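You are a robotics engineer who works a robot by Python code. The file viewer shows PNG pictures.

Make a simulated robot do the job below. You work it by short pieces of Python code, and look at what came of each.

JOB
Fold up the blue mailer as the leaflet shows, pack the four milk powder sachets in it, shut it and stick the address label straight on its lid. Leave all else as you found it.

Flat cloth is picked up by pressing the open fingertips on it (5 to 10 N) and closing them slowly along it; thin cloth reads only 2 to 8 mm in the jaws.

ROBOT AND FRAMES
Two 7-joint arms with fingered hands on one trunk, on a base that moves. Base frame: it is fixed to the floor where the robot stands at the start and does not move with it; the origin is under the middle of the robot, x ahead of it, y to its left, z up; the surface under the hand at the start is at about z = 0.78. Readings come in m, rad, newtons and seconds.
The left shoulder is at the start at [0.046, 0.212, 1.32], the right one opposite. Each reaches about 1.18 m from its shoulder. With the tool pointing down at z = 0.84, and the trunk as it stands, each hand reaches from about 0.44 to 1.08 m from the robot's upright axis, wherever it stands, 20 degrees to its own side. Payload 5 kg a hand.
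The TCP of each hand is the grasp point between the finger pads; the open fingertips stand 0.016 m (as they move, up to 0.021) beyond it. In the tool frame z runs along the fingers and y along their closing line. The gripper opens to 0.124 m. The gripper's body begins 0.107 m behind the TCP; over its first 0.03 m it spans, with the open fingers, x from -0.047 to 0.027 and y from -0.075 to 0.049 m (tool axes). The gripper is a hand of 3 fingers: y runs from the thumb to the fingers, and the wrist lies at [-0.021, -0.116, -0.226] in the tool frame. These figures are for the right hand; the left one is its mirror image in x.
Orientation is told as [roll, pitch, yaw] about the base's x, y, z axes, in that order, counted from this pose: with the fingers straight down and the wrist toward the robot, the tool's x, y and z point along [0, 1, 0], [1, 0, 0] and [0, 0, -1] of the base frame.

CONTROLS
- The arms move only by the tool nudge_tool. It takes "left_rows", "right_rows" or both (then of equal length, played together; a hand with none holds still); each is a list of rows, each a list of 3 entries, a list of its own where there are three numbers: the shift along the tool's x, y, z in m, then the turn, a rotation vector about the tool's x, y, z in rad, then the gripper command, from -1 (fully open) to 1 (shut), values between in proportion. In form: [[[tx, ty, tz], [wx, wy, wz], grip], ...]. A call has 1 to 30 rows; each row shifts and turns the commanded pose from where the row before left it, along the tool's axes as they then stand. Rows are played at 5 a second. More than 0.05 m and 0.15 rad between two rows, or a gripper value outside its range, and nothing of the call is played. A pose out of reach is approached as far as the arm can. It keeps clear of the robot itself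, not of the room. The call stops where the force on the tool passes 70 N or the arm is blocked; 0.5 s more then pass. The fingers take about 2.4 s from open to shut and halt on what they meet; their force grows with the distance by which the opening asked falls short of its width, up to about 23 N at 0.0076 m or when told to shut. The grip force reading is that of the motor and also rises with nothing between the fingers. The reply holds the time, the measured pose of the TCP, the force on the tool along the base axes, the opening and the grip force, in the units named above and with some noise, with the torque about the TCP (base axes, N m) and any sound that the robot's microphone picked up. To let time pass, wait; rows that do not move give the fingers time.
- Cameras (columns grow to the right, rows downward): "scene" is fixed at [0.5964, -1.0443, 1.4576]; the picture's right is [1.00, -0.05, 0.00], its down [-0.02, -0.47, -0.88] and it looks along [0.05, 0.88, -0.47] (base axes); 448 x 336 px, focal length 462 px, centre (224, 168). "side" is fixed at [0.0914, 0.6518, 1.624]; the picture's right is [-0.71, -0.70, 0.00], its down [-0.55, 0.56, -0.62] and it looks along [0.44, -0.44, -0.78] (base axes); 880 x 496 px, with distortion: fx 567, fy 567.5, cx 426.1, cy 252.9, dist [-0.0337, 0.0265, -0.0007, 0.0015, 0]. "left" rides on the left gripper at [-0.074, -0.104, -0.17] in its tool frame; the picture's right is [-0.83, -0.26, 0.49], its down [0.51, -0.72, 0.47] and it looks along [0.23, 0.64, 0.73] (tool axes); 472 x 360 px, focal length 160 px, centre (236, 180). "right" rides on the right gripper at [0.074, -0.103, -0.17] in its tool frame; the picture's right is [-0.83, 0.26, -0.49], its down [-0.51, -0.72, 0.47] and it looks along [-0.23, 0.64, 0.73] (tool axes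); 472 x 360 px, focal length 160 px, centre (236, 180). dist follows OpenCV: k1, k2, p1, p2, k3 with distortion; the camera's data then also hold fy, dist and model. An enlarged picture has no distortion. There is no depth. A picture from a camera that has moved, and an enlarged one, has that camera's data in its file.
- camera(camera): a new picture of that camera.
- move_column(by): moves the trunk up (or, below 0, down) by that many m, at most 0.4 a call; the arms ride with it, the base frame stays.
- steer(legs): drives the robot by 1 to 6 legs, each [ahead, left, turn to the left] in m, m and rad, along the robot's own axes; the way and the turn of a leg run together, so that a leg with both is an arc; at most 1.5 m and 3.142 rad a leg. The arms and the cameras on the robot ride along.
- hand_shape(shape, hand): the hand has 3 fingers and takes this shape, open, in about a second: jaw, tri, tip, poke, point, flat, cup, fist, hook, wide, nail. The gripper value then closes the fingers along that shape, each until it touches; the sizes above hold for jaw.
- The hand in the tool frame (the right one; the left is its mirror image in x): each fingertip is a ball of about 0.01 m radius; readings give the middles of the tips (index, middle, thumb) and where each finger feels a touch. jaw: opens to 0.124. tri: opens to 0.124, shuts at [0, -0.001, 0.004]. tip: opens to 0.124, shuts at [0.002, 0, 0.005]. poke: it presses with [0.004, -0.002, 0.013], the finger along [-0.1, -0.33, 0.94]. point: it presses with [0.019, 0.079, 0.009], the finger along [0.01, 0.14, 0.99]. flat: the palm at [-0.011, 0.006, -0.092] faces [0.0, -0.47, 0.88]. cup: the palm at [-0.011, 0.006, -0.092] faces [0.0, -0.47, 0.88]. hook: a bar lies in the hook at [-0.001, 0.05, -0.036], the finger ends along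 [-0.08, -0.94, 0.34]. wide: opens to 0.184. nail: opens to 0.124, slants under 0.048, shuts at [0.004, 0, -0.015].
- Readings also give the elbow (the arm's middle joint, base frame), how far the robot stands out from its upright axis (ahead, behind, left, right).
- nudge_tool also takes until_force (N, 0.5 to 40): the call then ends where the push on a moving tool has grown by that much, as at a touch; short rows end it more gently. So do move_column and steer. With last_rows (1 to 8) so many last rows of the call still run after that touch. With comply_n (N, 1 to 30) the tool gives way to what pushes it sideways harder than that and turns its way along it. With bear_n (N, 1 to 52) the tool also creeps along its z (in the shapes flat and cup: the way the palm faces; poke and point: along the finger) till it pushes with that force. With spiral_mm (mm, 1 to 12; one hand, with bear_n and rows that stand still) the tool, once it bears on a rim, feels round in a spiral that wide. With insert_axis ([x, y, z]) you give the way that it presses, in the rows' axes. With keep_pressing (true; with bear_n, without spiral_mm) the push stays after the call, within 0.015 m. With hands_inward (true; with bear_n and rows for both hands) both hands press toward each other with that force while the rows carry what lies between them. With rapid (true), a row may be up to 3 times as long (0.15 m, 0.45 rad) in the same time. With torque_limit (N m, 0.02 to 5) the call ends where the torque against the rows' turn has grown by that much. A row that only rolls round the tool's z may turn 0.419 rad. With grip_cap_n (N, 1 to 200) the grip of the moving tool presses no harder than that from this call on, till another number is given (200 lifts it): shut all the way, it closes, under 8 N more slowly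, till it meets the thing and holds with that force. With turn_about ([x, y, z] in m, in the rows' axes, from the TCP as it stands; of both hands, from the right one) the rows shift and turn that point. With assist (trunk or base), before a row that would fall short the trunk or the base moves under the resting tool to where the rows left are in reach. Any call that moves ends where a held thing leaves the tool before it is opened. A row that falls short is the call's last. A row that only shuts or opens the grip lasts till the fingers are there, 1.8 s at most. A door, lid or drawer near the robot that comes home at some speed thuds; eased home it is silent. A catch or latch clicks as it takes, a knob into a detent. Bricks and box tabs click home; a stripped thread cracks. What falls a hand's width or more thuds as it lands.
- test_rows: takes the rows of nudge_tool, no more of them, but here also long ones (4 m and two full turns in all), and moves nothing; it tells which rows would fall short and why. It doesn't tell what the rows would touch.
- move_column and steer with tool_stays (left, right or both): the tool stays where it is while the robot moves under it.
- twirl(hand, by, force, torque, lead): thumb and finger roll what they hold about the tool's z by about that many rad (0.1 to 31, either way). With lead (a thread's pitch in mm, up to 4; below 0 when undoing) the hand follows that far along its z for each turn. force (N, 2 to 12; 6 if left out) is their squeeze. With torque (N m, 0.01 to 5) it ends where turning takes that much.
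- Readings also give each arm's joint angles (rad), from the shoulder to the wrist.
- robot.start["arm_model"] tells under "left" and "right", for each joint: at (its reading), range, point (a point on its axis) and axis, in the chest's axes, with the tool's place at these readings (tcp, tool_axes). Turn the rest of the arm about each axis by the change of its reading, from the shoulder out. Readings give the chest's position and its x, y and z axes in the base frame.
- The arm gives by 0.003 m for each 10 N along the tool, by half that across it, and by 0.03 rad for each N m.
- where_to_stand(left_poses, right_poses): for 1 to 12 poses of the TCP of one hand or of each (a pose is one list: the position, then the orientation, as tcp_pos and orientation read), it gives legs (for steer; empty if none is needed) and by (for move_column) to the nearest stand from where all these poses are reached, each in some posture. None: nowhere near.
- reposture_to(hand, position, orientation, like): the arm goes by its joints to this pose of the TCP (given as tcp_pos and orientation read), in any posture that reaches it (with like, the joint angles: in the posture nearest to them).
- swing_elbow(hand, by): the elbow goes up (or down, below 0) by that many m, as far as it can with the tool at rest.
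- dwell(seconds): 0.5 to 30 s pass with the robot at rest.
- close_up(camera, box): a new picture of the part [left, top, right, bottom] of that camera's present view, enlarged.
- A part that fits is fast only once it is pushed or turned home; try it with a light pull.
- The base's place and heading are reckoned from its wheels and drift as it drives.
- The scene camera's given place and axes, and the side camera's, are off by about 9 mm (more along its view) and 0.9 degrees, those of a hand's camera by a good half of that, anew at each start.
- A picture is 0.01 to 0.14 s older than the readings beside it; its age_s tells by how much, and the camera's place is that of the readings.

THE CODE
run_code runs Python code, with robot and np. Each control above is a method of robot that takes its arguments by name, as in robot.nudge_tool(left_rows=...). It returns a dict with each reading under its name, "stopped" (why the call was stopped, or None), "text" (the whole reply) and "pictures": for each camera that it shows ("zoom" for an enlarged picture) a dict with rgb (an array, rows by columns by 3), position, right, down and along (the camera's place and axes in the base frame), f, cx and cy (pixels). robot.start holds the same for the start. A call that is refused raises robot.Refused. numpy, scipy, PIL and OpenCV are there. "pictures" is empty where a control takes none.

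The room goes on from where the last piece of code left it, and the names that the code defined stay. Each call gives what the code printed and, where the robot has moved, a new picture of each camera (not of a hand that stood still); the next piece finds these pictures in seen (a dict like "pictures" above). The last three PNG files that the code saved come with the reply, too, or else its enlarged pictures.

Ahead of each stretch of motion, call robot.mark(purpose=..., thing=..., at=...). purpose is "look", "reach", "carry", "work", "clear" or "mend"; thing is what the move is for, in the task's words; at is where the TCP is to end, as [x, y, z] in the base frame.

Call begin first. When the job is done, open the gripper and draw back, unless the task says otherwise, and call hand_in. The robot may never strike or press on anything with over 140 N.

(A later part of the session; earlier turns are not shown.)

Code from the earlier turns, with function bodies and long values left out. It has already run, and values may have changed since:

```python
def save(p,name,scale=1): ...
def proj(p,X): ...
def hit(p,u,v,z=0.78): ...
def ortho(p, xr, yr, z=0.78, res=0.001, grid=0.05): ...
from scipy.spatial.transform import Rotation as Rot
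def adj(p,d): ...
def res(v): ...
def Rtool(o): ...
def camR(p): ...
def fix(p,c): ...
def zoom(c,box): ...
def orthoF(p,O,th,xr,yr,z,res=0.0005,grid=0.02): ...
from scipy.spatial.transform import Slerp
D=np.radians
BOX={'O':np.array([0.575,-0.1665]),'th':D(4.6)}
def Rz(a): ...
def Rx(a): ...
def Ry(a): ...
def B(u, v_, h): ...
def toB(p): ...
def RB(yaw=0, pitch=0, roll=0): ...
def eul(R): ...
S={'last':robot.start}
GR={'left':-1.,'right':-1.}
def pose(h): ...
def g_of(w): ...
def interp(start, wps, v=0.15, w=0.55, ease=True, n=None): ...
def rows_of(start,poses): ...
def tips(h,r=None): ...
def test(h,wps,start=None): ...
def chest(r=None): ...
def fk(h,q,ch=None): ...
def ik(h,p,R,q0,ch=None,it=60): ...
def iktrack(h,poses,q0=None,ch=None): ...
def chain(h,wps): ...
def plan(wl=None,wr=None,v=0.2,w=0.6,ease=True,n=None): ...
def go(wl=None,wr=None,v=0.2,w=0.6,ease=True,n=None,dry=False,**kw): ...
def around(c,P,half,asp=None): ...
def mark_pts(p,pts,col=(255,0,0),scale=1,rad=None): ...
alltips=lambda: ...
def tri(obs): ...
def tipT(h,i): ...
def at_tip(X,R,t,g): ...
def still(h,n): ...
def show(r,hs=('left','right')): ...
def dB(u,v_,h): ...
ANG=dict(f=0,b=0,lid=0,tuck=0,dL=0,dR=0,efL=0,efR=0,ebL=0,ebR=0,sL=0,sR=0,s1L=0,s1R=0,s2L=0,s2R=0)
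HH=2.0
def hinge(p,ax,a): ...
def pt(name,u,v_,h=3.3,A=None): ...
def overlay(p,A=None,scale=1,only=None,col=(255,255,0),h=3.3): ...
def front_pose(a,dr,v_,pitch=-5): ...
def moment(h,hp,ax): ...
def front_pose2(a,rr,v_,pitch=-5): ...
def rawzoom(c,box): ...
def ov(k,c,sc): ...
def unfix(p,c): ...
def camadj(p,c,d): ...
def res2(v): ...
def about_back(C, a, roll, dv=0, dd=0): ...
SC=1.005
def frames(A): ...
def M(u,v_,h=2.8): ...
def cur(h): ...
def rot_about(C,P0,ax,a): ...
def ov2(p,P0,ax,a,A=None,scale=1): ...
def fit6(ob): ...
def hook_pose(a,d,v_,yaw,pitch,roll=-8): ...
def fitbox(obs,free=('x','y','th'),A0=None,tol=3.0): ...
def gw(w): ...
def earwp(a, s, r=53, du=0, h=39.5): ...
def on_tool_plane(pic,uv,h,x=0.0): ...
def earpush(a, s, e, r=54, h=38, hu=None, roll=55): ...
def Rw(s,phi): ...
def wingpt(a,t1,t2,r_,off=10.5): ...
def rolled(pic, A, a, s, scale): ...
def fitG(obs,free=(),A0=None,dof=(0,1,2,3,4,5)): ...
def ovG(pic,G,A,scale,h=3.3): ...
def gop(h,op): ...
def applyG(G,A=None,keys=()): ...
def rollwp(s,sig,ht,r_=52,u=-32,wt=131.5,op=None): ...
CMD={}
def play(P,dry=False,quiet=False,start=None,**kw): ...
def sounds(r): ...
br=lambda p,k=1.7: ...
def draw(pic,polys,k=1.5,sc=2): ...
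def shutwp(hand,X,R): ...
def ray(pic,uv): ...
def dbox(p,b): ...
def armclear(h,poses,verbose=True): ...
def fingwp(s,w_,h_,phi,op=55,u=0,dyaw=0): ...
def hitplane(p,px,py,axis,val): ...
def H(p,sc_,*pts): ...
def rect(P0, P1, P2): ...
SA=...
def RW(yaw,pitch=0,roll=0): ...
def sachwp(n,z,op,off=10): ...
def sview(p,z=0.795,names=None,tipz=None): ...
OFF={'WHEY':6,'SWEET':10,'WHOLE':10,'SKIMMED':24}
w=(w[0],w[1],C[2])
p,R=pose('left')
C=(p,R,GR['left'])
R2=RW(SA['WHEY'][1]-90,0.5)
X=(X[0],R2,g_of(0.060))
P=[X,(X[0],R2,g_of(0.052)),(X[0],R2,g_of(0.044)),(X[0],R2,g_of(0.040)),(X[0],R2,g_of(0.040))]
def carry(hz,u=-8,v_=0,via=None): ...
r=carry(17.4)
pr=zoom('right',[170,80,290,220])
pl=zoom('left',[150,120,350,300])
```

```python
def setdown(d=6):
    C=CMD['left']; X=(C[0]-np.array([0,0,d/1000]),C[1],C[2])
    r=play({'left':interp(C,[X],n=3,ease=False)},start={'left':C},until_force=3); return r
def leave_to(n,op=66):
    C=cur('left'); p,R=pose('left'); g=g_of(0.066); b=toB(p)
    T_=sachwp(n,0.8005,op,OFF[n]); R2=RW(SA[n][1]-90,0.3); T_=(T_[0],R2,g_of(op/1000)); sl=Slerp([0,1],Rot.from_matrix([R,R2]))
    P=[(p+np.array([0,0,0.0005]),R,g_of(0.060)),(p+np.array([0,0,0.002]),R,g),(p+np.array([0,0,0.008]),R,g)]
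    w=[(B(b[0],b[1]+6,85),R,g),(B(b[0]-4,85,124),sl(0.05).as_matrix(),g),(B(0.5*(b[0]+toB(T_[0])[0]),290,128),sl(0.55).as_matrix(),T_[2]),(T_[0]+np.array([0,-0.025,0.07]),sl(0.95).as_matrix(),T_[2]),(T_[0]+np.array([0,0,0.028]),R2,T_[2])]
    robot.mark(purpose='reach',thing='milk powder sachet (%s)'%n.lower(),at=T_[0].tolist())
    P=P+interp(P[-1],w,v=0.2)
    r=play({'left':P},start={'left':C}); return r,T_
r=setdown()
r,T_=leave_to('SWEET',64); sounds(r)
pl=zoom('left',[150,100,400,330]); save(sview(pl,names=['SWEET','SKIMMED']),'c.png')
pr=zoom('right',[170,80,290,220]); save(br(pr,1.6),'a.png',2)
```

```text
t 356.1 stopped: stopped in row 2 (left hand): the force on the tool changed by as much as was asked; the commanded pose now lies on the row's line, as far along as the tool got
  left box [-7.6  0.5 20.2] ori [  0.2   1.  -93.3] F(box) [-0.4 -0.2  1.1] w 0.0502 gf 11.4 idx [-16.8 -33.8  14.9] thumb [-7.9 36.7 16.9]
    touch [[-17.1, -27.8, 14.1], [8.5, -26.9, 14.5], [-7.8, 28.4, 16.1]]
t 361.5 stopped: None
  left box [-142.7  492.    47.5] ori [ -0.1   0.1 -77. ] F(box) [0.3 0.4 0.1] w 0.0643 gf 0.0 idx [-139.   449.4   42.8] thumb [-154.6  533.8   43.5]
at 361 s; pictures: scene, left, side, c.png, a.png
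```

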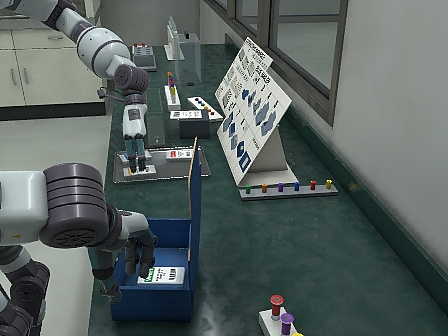

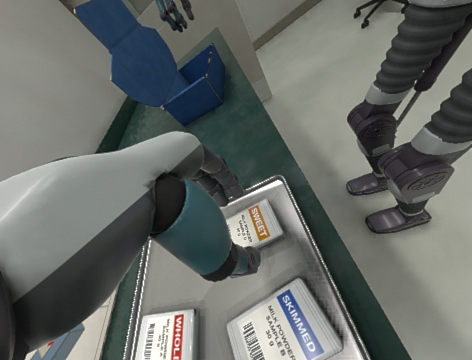

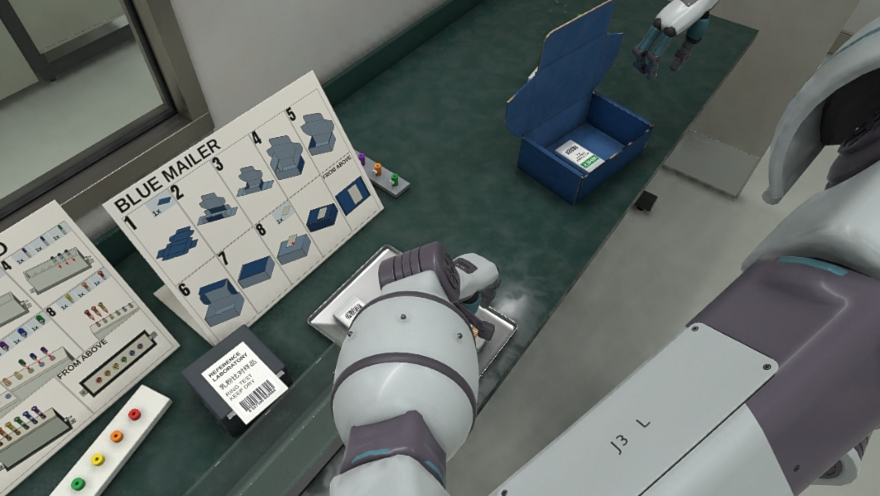

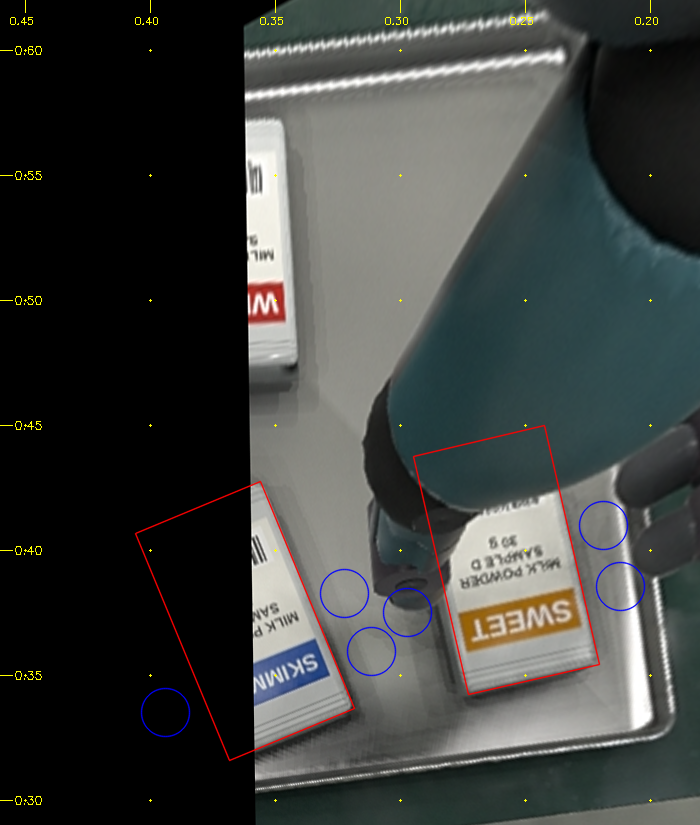

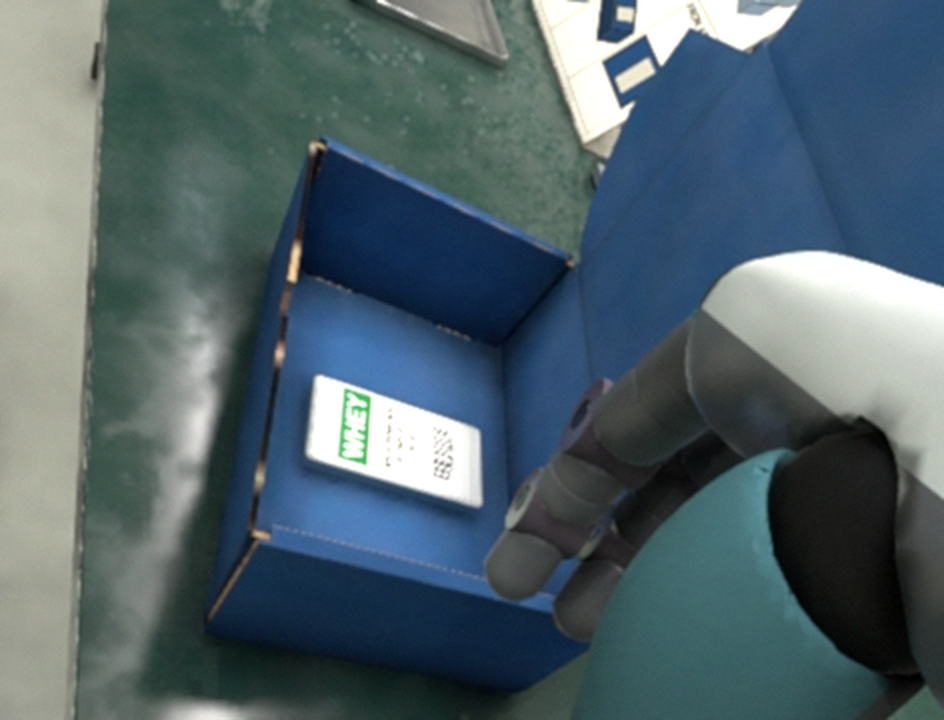

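```python
def grab(T_,shift=(0,0)):
    C=CMD['left'] or cur('left'); X=(T_[0]+np.r_[shift,0],T_[1],T_[2])
    X1=(X[0]+np.array([0,0,0.005]),X[1],X[2]); X2=(X[0]-np.array([0,0,0.0035]),X[1],X[2])
    r=play({'left':interp(C,[X1],n=3,ease=False)},start={'left':C},quiet=True)
    if r['stopped']: show(r); return r
    r=play({'left':interp(X1,[X2],n=4,ease=False)},start={'left':X1},until_force=3.5)
    p,R=pose('left')
    if p[2]>0.8025: print('too high'); return r
    r=robot.nudge_tool(left_rows=[[[0,0,0.0006],[0,0,0],g_of(0.056)],[[0,0,0],[0,0,0],g_of(0.047)],[[0,0,0],[0,0,0],g_of(0.040)],[[0,0,0],[0,0,0],g_of(0.040)]]); GR['left']=g_of(0.040); CMD['left']=None
    show(r,('left',)); print(r['left_tcp_pos'],tips('left').round(4)); return r
r=grab(T_,(-0.0003,0.0013))
pl=zoom('left',[150,120,350,300]); save(br(pl,1.0),'c.png',2)
```

```text
t 363.7 stopped: stopped in row 4 (left hand): the force on the tool changed by as much as was asked; the commanded pose now lies on the row's line, as far along as the tool got
  left box [-143.9  493.2   19.7] ori [  0.1   0.1 -77. ] F(box) [-0.3 -0.1  0.7] w 0.0643 gf 0.0 idx [-140.2  450.6   14.9] thumb [-155.7  535.1   15.8]
t 364.9 stopped: None
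  left box [-143.9  493.    19.6] ori [  0.1   0.1 -77. ] F(box) [ 0.  -0.6  3.1] w 0.0527 gf 10.4 idx [-142.3  455.2   14.8] thumb [-153.5  527.    16.6]
    touch [[-143.8, 461.6, 14.1], [-121.4, 469.1, 15.8], [-153.0, 519.3, 14.9]]
   {'left_mean force': [0.08, -0.92, 2.36], 'right_mean force': [-0.06, 0.07, 0.05]}
[0.3839, 0.2566, 0.7996] [[0.3832 0.2188 0.7948]
 [0.4066 0.224  0.7957]
 [0.3763 0.2911 0.7966]]
at 365 s; pictures: scene, left, side, c.png
```

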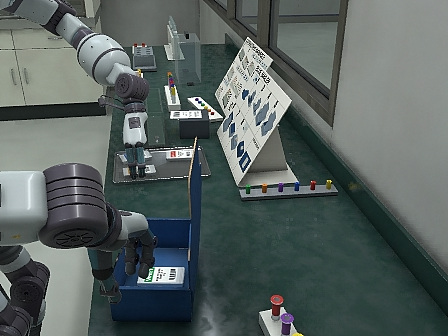

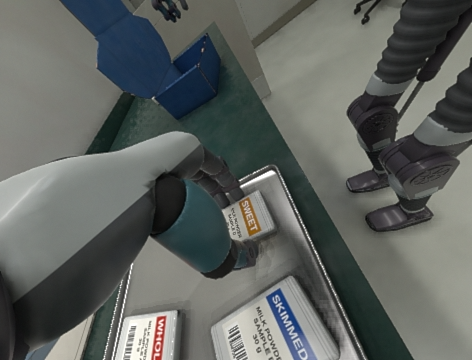

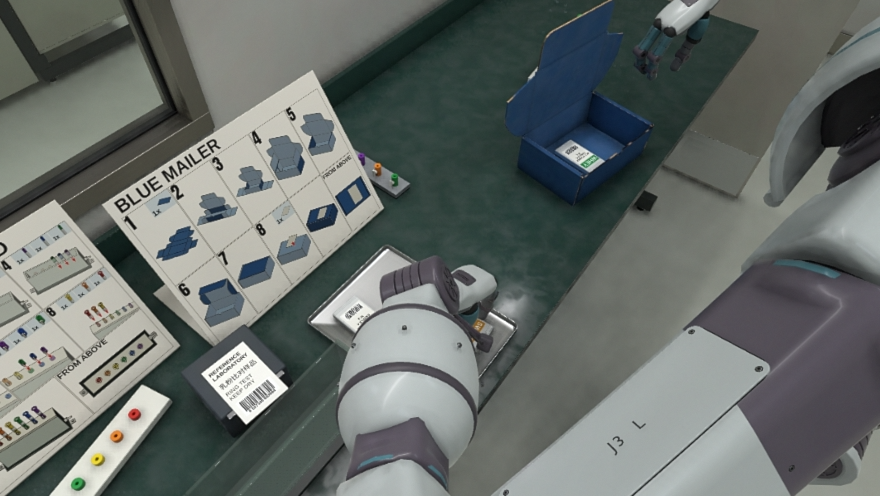

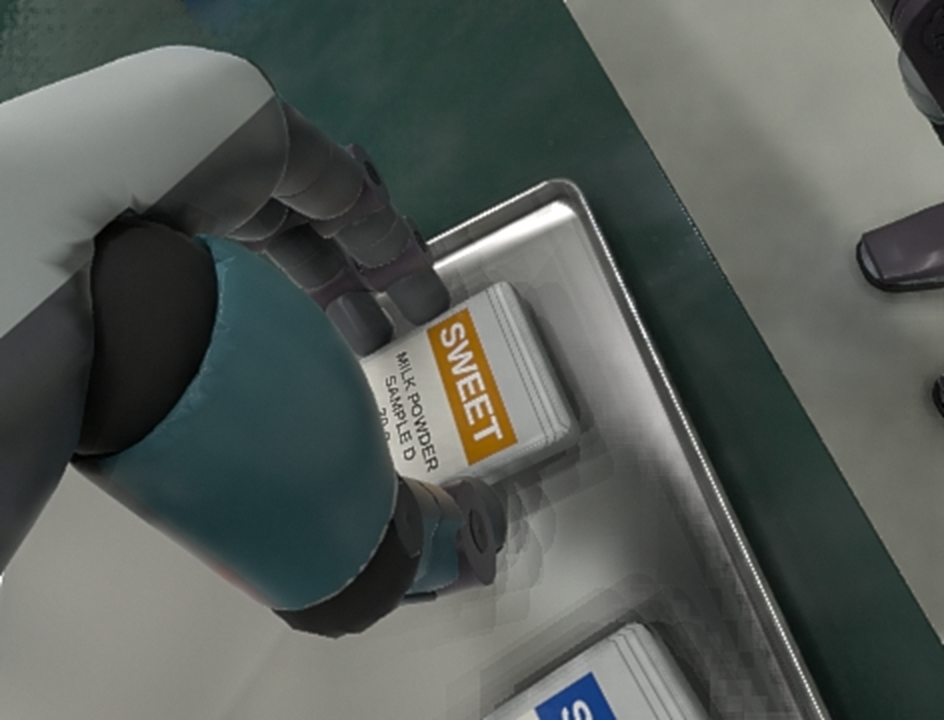

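```python
r=carry(32,u=-10.5); sounds(r)
ok=not r['stopped'] and r['left_width']>0.047
if ok:
    C=CMD['left']; X=(C[0]-np.array([0,0,0.010]),C[1],C[2])
    r=play({'left':interp(C,[X],n=4,ease=False)},start={'left':C},until_force=3)
pr=zoom('right',[170,80,290,220]); save(br(pr,1.6),'a.png',2)
```

```text
t 369.6 stopped: None
  left box [-10.4  -0.3  36.3] ori [ -0.1   0.3 -93.3] F(box) [ 0.2  0.8 -0.2] w 0.0511 gf 10.9 idx [-19.6 -37.   31.4] thumb [-11.5  36.3  33.4]
    touch [[-19.3, -29.2, 31.3], [4.6, -29.6, 31.5], [-11.4, 26.9, 30.8]]
t 371.0 stopped: stopped in row 4 (left hand): the force on the tool changed by as much as was asked; the commanded pose now lies on the row's line, as far along as the tool got
  left box [-10.8   0.5  30.3] ori [ -0.1   0.3 -93.3] F(box) [-0.1  0.1  1. ] w 0.0515 gf 10.8 idx [-20.  -36.2  25.4] thumb [-12.   37.1  27.4]
    touch [[-18.9, -28.8, 25.1], [3.7, -27.4, 24.7], [-12.2, 27.4, 27.2]]
at 371 s; pictures: scene, left, side, a.png
```

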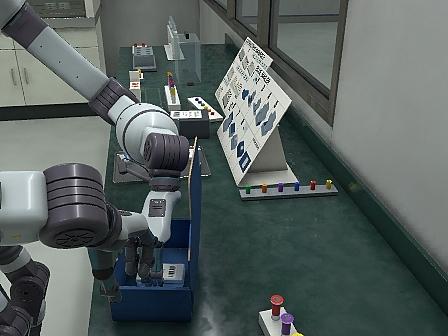

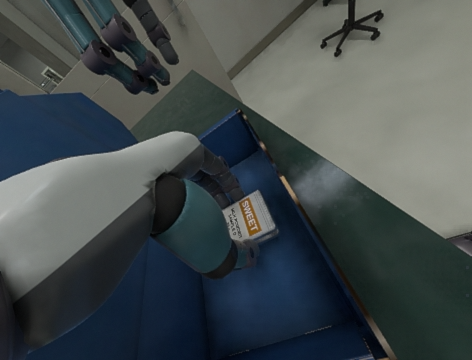

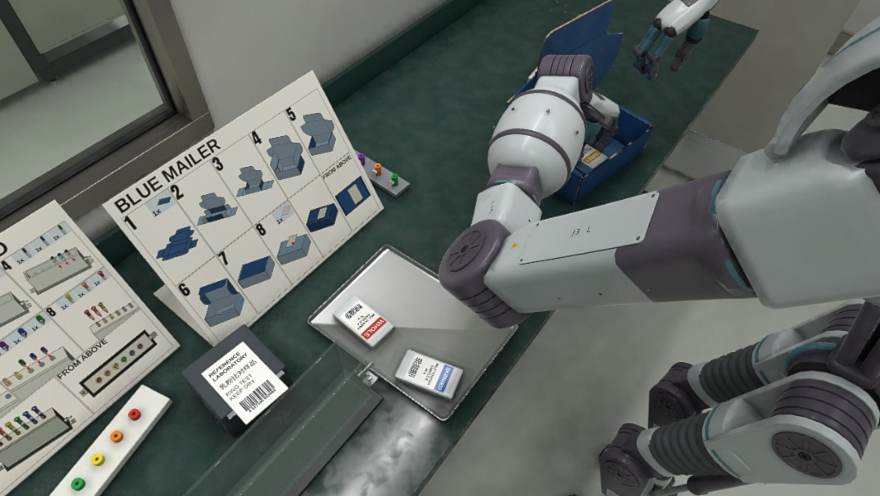

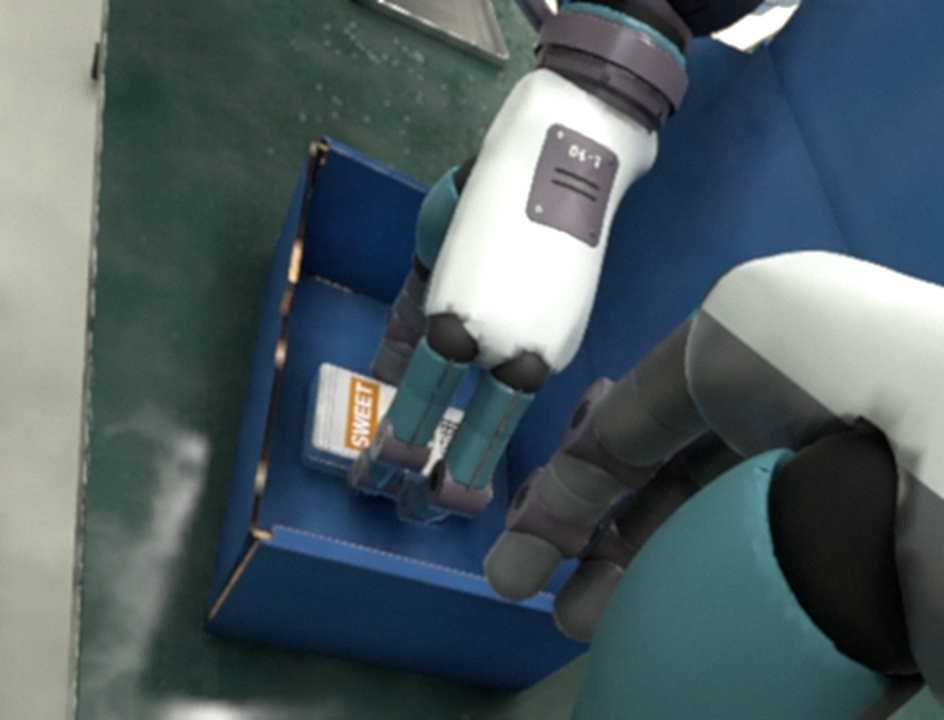

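```python
r,T_=leave_to('WHOLE',66); sounds(r)
pl=zoom('left',[150,100,400,360]); save(sview(pl,names=['WHOLE','SKIMMED']),'c.png')
print(r['left_elbow']); armclear('left',[T_])
```

```text
t 376.7 stopped: None
  left box [-24.8 613.4  51.7] ori [ -0.2   0.3 -86.4] F(box) [ 0.3 -0.3 -0.7] w 0.0633 gf 0.0 idx [-28.3 570.3  46.4] thumb [-30.3 656.7  48.7]
[0.1319, 0.6412, 1.1839]
{'trough': 27, 'disp': 68, 'tray': 126} elbow [0.13 0.63 1.17] wrist [0.52 0.49 1.03] q [ 0.6   1.13 -0.83  1.68  1.77 -1.04 -1.35] err 0.0
at 377 s; pictures: scene, left, side, c.png
```

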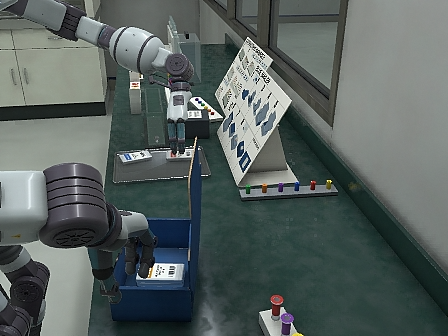

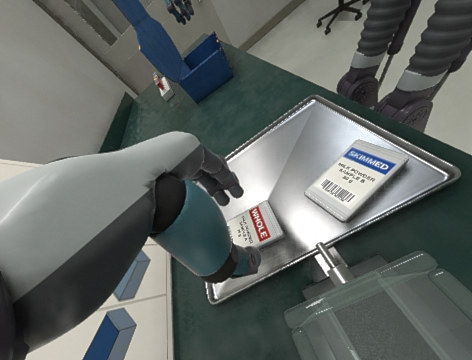

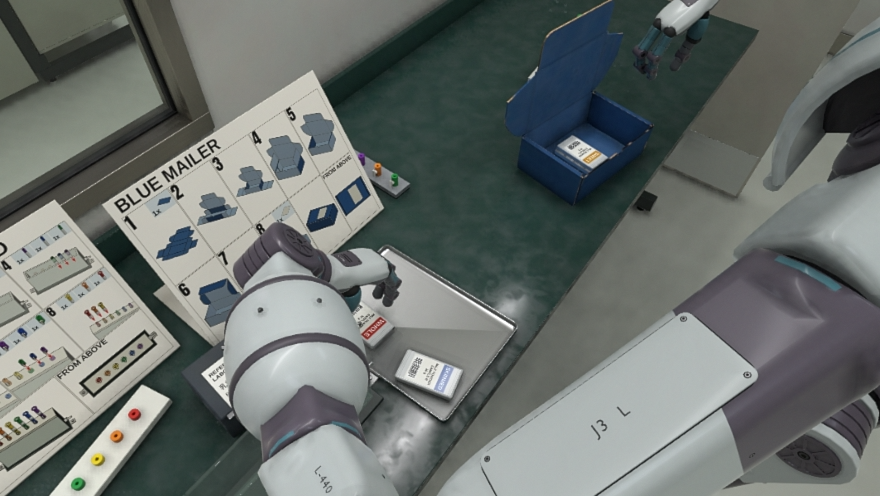

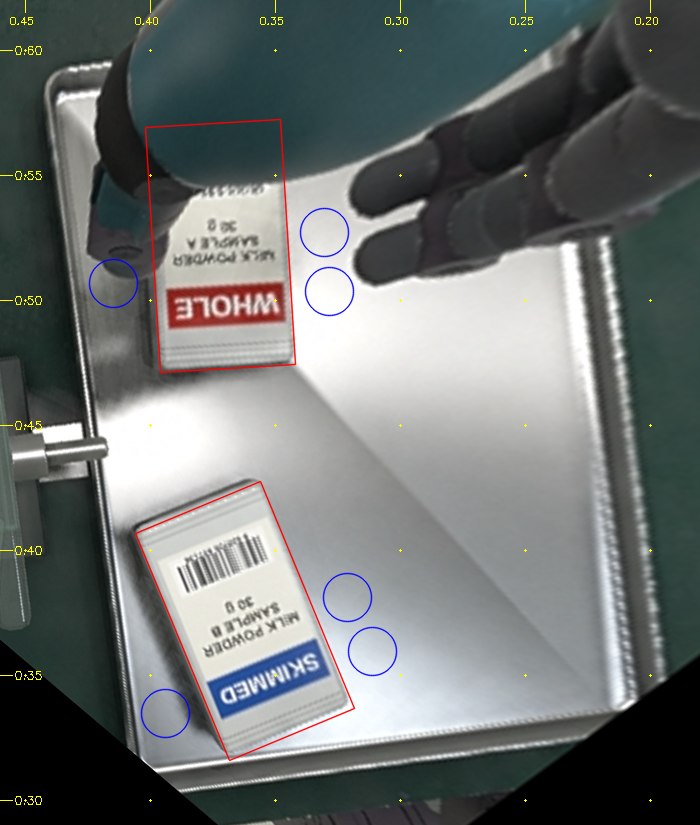

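```python
r=grab(T_,(0.0005,-0.0008))
ok=0.047<r['left_width']<0.057 and r['left_finger_force']>7
print(ok)
if ok:
    r=carry(40.5,u=-10.5); sounds(r)
    if not r['stopped'] and r['left_width']>0.047:
        C=CMD['left']; X=(C[0]-np.array([0,0,0.009]),C[1],C[2])
        r=play({'left':interp(C,[X],n=4,ease=False)},start={'left':C},until_force=3)
pr=zoom('right',[170,80,290,220]); save(br(pr,1.6),'a.png',2)
```

```text
t 378.8 stopped: None
  left box [-23.3 614.3  20.2] ori [ -0.2   0.5 -86.4] F(box) [0.1 0.3 1.1] w 0.0632 gf 0.0 idx [-26.8 571.2  14.8] thumb [-28.8 657.6  17.2]
    touch [None, [-7.6, 575.0, 3.7], None]
t 380.4 stopped: None
  left box [-24.3 613.1  20.7] ori [ -0.2   0.3 -86.4] F(box) [ 0.2 -0.9  1.9] w 0.0525 gf 11.2 idx [-28.  575.4  14.9] thumb [-28.  648.4  17.5]
    touch [[-31.4, 580.4, 12.9], [-5.0, 585.6, 16.1], [-27.1, 638.7, 15.1]]
   {'left_mean force': [0.11, -0.65, 2.29], 'right_mean force': [0.11, 0.3, 0.22]}
[0.5103, 0.3695, 0.8007] [[0.5044 0.332  0.7949]
 [0.529  0.3333 0.7954]
 [0.5087 0.4049 0.7975]]
True
t 385.7 stopped: None
  left box [-12.9  -0.8  43.4] ori [  0.2   0.5 -93.4] F(box) [0.6 1.  2.7] w 0.0521 gf 11.5 idx [-22.3 -37.5  38.2] thumb [-12.3  34.6  40.3]
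    touch [[-21.1, -30.0, 38.3], [3.4, -30.5, 37.7], [-13.0, 26.2, 39.8]]
t 386.6 stopped: stopped in row 2 (left hand): the force on the tool changed by as much as was asked; the commanded pose now lies on the row's line, as far along as the tool got
  left box [-13.1  -1.2  43.6] ori [  0.2   0.5 -93.4] F(box) [-0.2 -0.   2.2] w 0.0517 gf 10.6 idx [-20.4 -37.4  38.2] thumb [-14.1  34.6  40.9]
    touch [[-20.9, -29.9, 38.6], [2.9, -29.9, 38.0], [-13.7, 25.4, 38.3]]
at 387 s; pictures: scene, left, side, a.png
```

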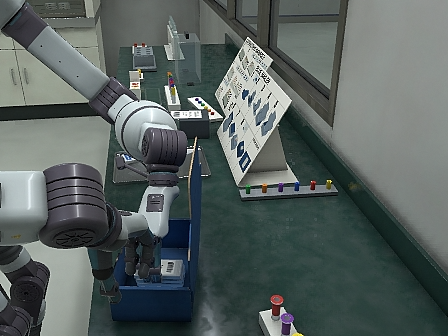

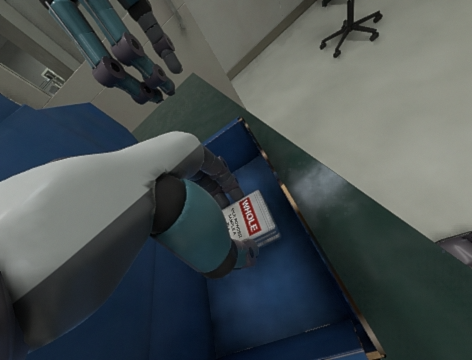

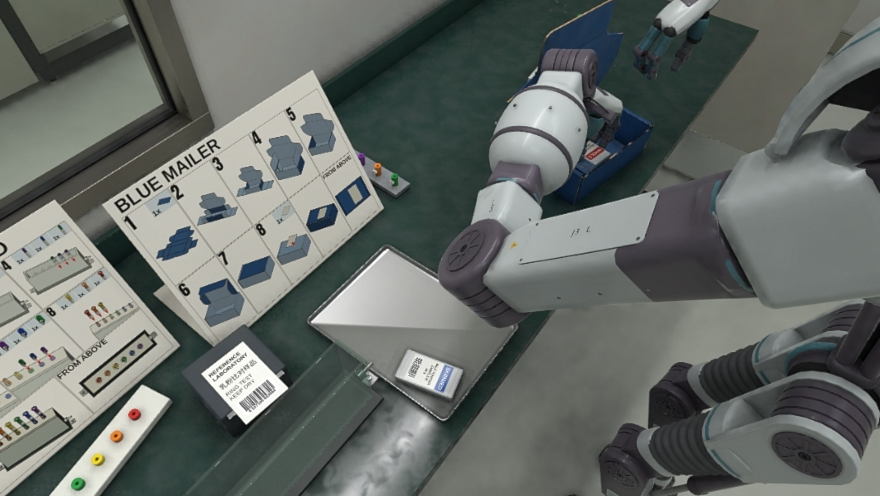

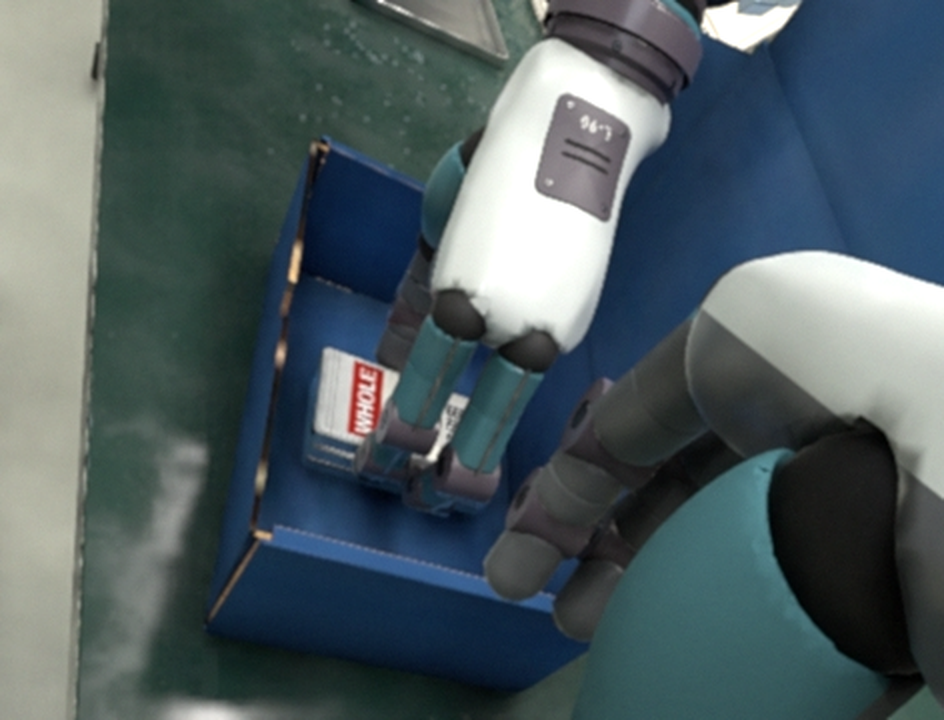

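```python
r,T_=leave_to('SKIMMED',63); sounds(r)
pl=zoom('left',[150,100,400,360]); save(sview(pl,names=['SKIMMED']),'c.png')
print(r['left_elbow']); armclear('left',[T_])
```

```text
t 392.5 stopped: None
  left box [-178.3  589.4   51.2] ori [ -0.1   0.2 -67.7] F(box) [0.3 0.7 0.6] w 0.0635 gf 0.1 idx [-167.7  548.6   46. ] thumb [-197.   627.7   46.7]
[0.0495, 0.6894, 1.3191]
{'trough': 31, 'disp': 154, 'tray': 126} elbow [0.05 0.69 1.29] wrist [0.33 0.47 1.03] q [ 0.33  1.48 -0.94  2.09  1.63 -0.44 -0.92] err 0.0
at 392 s; pictures: scene, left, side, c.png
```

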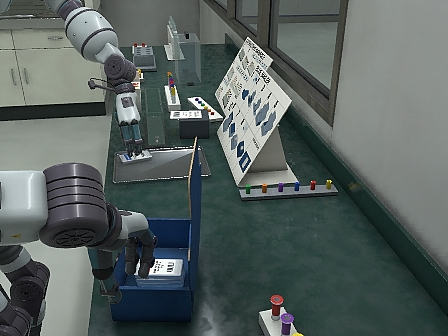

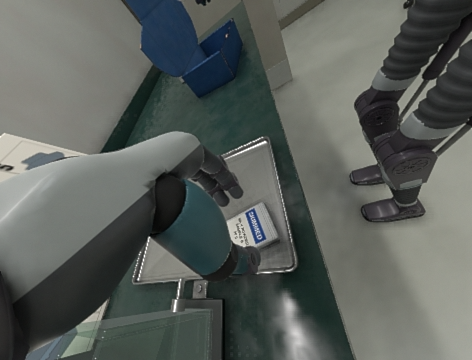

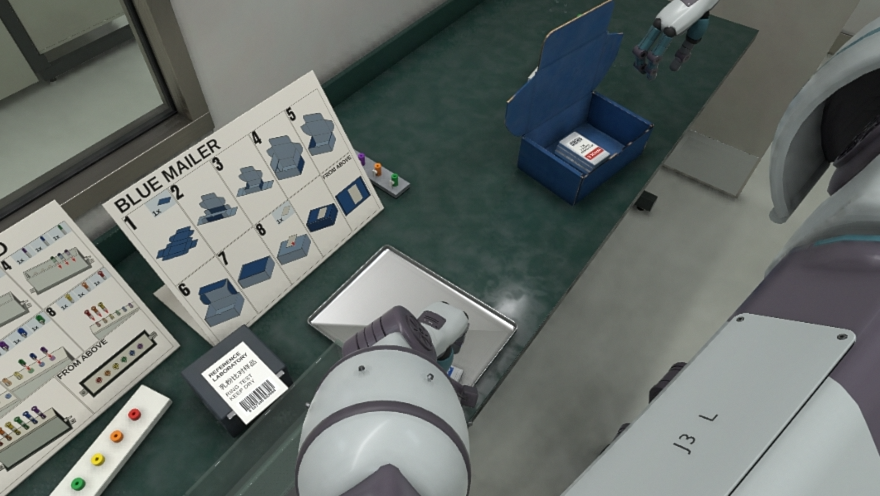

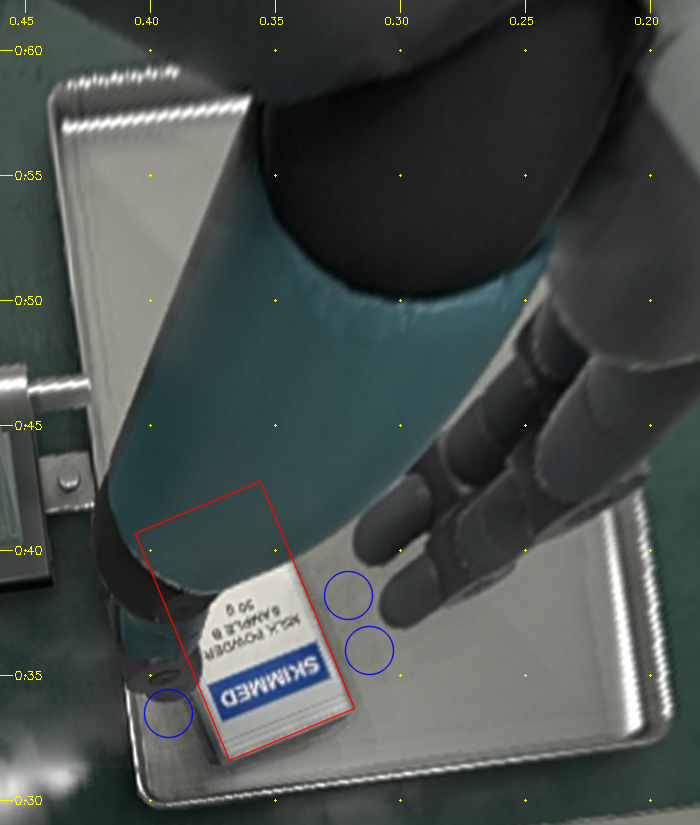

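```python
print(pose('left')[0],CMD['left'][0]); CMD['left']=None
r=grab(T_,(0.0003,-0.0008))
ok=0.047<r['left_width']<0.057 and r['left_finger_force']>7
print(ok)
pl=zoom('left',[150,120,350,300]); save(br(pl,1.0),'c.png',2)
```

```text
[0.3552 0.3548 0.8312] [0.35127465 0.35358096 0.8285    ]
t 395.0 stopped: stopped in row 4 (left hand): the force on the tool changed by as much as was asked; the commanded pose now lies on the row's line, as far along as the tool got
  left box [-182.9  587.7   21.3] ori [  0.2   0.8 -67.3] F(box) [-0.3 -0.9  0.5] w 0.0634 gf 0.0 idx [-172.   547.    15.7] thumb [-201.9  625.9   17.2]
    touch [[-174.9, 542.4, 4.8], None, None]
t 396.5 stopped: None
  left box [-184.3  587.6   20.2] ori [  0.2   0.9 -67.3] F(box) [0.4 0.6 2.6] w 0.0522 gf 10.9 idx [-176.   551.2   14.9] thumb [-199.9  619.9   17.4]
    touch [[-179.9, 556.4, 13.5], [-157.0, 568.2, 15.7], [-195.9, 612.1, 15.4]]
   {'left_mean force': [0.31, -0.14, 2.52], 'right_mean force': [0.02, -0.09, -0.09]}
[0.3491, 0.3534, 0.8002] [[0.3552 0.3166 0.7949]
 [0.3778 0.3257 0.7958]
 [0.3354 0.3865 0.7974]]
True
at 397 s; pictures: scene, left, side, c.png
```

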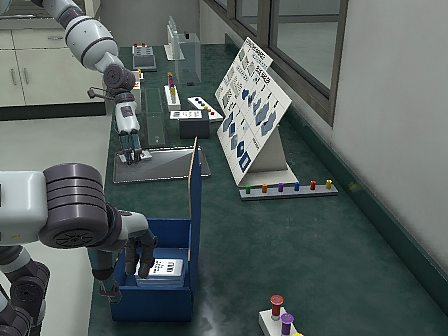

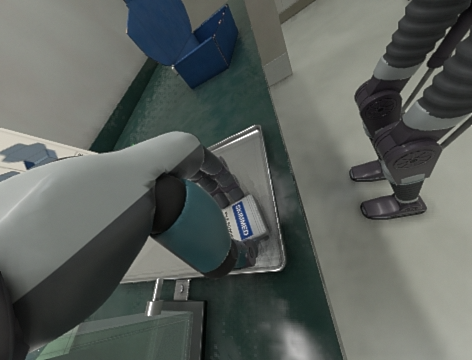

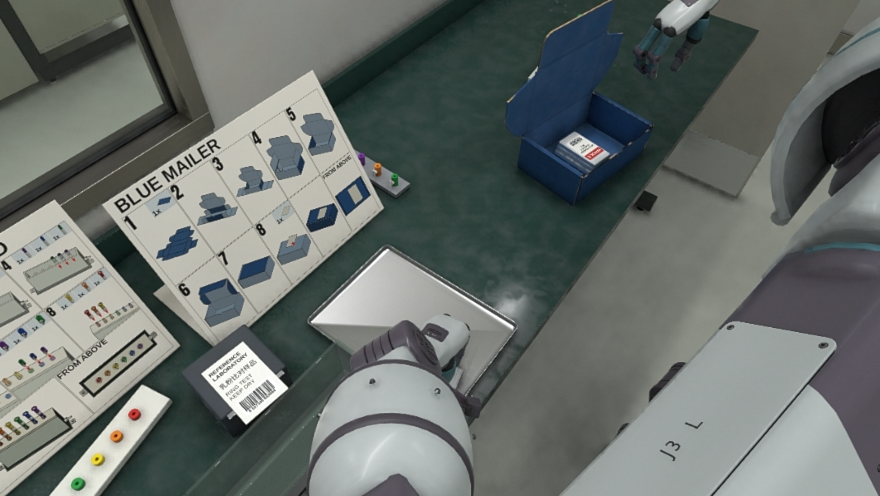

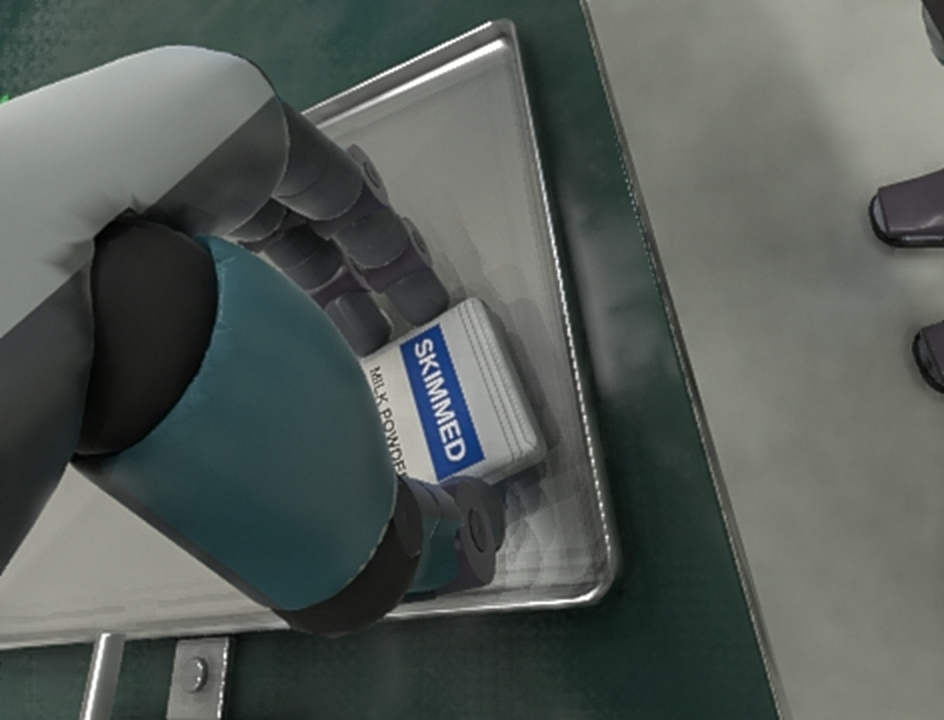

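```python
r=carry(55,u=-22.5); sounds(r)
if not r['stopped'] and r['left_width']>0.047:
    C=CMD['left']; X=(C[0]-np.array([0,0,0.011]),C[1],C[2])
    r=play({'left':interp(C,[X],n=5,ease=False)},start={'left':C},until_force=3)
pr=zoom('right',[170,80,290,220]); save(br(pr,1.6),'a.png',2)
```

```text
t 401.5 stopped: None
  left box [-22.4   0.4  64.4] ori [  0.    0.1 -93.4] F(box) [-0.9  0.2 -0.7] w 0.0524 gf 11.5 idx [-31.1 -36.   59.6] thumb [-22.3  36.2  61.2]
    touch [[-30.3, -28.4, 58.8], [-6.6, -28.4, 58.8], [-22.5, 28.0, 58.7]]
t 403.1 stopped: stopped in row 5 (left hand): the force on the tool changed by as much as was asked; the commanded pose now lies on the row's line, as far along as the tool got
  left box [-23.   -0.9  56.7] ori [  0.    0.2 -93.4] F(box) [0.4 0.1 0.7] w 0.0527 gf 11.0 idx [-31.6 -37.3  51.9] thumb [-22.8  34.9  53.5]
    touch [[-31.1, -29.4, 52.2], [-7.1, -29.5, 52.8], [-22.6, 26.2, 51.9]]
at 403 s; pictures: scene, left, side, a.png
```

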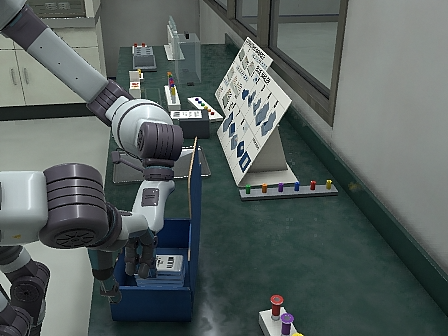

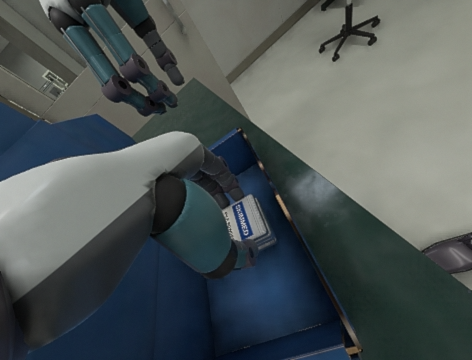

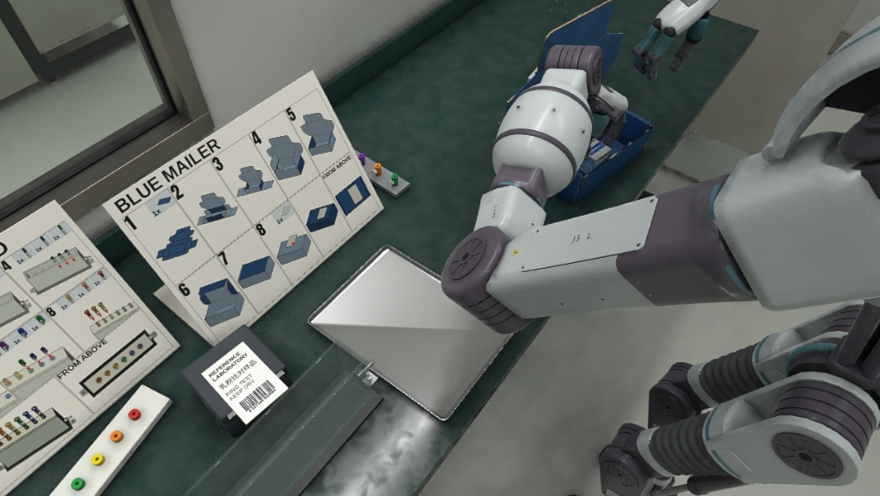

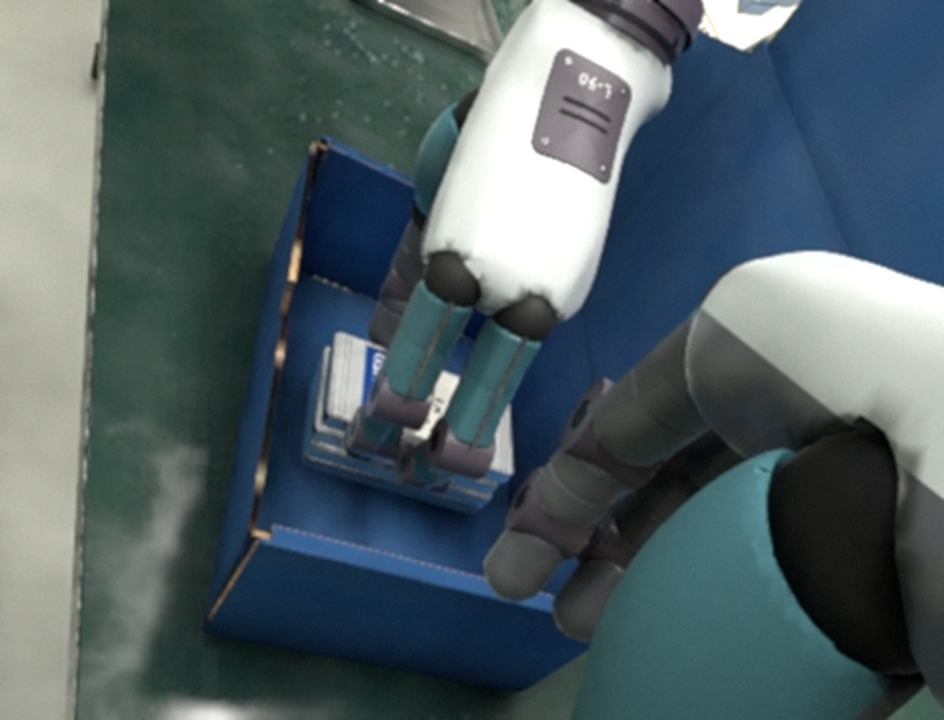

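```python
print(np.round(robot.start['arm_model']['left']['range'],2).tolist()); print(np.round(robot.start['arm_model']['right']['range'],2).tolist())
T=frames(ANG); 
for nm,X in [('lid',M(157,0,1.15)),('lid',M(305,0,1.15)),('tuck',M(380,0,1.15))]: print(nm,(T[nm]@np.r_[X,1])[:3].round(1))
print(HH,SC,ANG)
H0=(T['lid']@np.r_[M(157,0,1.15),1])[:3]
LL=148.7
def Rbox(y,z):
    y=np.array(y,float); z=np.array(z,float); y/=np.linalg.norm(y); z-=y*(y@z); z/=np.linalg.norm(z)
    return Rz(BOX['th'])@np.column_stack([np.cross(y,z),y,z])
def tuckwp(da,th,gam,r_=58,op=None,back=0,kap=42,v_=5):
    c=H0+LL*np.array([-np.sin(D(da)),0,np.cos(D(da))]); e=lambda a:np.array([-np.sin(D(a)),0,np.cos(D(a))])
    X=c+r_*e(da+th)+np.array([0,v_,0])
    R=Rbox([np.cos(D(gam)),0,np.sin(D(gam))],-e(gam)*np.cos(D(kap))+np.array([0,-1,0])*np.sin(D(kap)))
    return (B(*X)-R@np.array([0.002,0,0.004+back/1000]),R,1.0 if op is None else g_of(op/1000))
def margins(h,poses):
    rg=np.array(robot.start['arm_model'][h]['range'])
    for (q,e),P in zip(iktrack(h,poses),poses):
        pts=fk(h,q)[2]; m=np.minimum(q-rg[:,0],rg[:,1]-q)
        print('  ',toB(P[0]).round(0),'q',np.round(q,2),'min margin',m.min().round(2),m.argmin(),'err',round(e,4),'elbow',pts[3].round(2),'wrist',pts[5].round(2))
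wa=[(B(-25,8,125),RB(-88,0),g_of(0.064)),(B(-25,45,240),RB(-55,0,-15),g_of(0.05)),(B(20,55,335),RB(-15,0,-35),g_of(0.04)),tuckwp(0,0,0,op=34,back=52)]
wt=[tuckwp(0,0,0,op=34),tuckwp(6,5,12),tuckwp(10,14,25),tuckwp(10,30,39),tuckwp(10,50,54),tuckwp(10,75,72),tuckwp(9,95,85)]
print(RB(0,0,-42).round(2),tuckwp(0,0,0)[1].round(2))
margins('left',wa+wt)
```

```text
[[-1.15, 2.97], [-0.4, 2.57], [-2.57, 2.57], [0.03, 2.51], [-2.86, 2.86], [-2.01, 2.01], [-3.0, 3.0]]
[[-1.15, 2.97], [-0.4, 2.57], [-2.57, 2.57], [0.03, 2.51], [-2.86, 2.86], [-2.01, 2.01], [-3.0, 3.0]]
lid [83.2  0.  83.2]
lid [ 84.3   0.  231.9]
tuck [ 83.5   0.  307.3]
2.0 1.005 {'f': 87.4440034028861, 'b': 85.80909555202173, 'lid': 3.767307353061587, 'tuck': 1, 'dL': 0, 'dR': 0, 'efL': 90, 'efR': 90, 'ebL': 90, 'ebR': 90, 'sL': 90, 'sR': 90, 's1L': 90, 's1R': 90, 's2L': 90, 's2R': 90}
[[ 0.04  1.   -0.04]
 [ 0.74 -0.06 -0.67]
 [-0.67  0.   -0.74]] [[ 0.04  1.   -0.04]
 [ 0.74 -0.06 -0.67]
 [-0.67  0.   -0.74]]
   [-25.   8. 125.] q [ 0.93  0.22 -1.13  1.81  0.99 -1.26 -0.32] min margin 0.62 1 err 0.0 elbow [0.35 0.28 1.02] wrist [ 0.5  -0.12  1.13]
   [-25.  45. 240.] q [ 0.9   0.25 -0.93  2.02  0.9  -1.44  0.35] min margin 0.5 3 err 0.0 elbow [0.34 0.3  1.02] wrist [ 0.48 -0.06  1.23]
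   [ 20.  55. 335.] q [ 0.8   0.19 -0.73  2.16  0.63 -1.52  1.01] min margin 0.36 3 err 0.0 elbow [0.31 0.28 0.99] wrist [ 0.46 -0.01  1.29]
   [ 83.  41. 333.] q [ 0.76  0.12 -0.7   2.08  0.42 -1.44  1.18] min margin 0.44 3 err 0.0001 elbow [0.3  0.25 0.97] wrist [ 0.48 -0.03  1.27]
   [ 83.   6. 294.] q [ 0.72  0.09 -0.76  2.01  0.34 -1.37  1.19] min margin 0.49 1 err 0.0 elbow [0.28 0.23 0.96] wrist [ 0.48 -0.07  1.23]
   [ 56.   6. 292.] q [ 0.64  0.14 -0.83  2.12  0.15 -1.22  1.17] min margin 0.4 3 err 0.0001 elbow [0.25 0.25 0.94] wrist [ 0.42 -0.07  1.2 ]
   [ 32.   6. 287.] q [ 0.54  0.19 -0.9   2.18 -0.08 -1.03  1.16] min margin 0.34 3 err 0.0002 elbow [0.2  0.27 0.92] wrist [ 0.37 -0.06  1.16]
   [ 17.   6. 277.] q [ 0.43  0.22 -0.93  2.17 -0.35 -0.77  1.17] min margin 0.34 3 err 0.0 elbow [0.15 0.29 0.91] wrist [ 0.34 -0.06  1.1 ]
   [  4.   6. 261.] q [ 0.27  0.2  -0.88  2.1  -0.71 -0.43  1.23] min margin 0.41 3 err 0.0 elbow [0.08 0.28 0.89] wrist [ 0.32 -0.06  1.04]
   [ -5.   6. 236.] q [-0.08 -0.15 -0.5   1.95 -1.14  0.33  1.18] min margin 0.25 1 err 0.0001 elbow [-0.08  0.12  0.9 ] wrist [ 0.32 -0.06  0.95]
   [ -1.   6. 216.] q [-0.1  -0.29 -0.34  1.79 -1.01  0.73  0.87] min margin 0.11 1 err 0.0 elbow [-0.08  0.06  0.92] wrist [ 0.35 -0.06  0.89]
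at 403 s; pictures: none, as the robot has not moved
```

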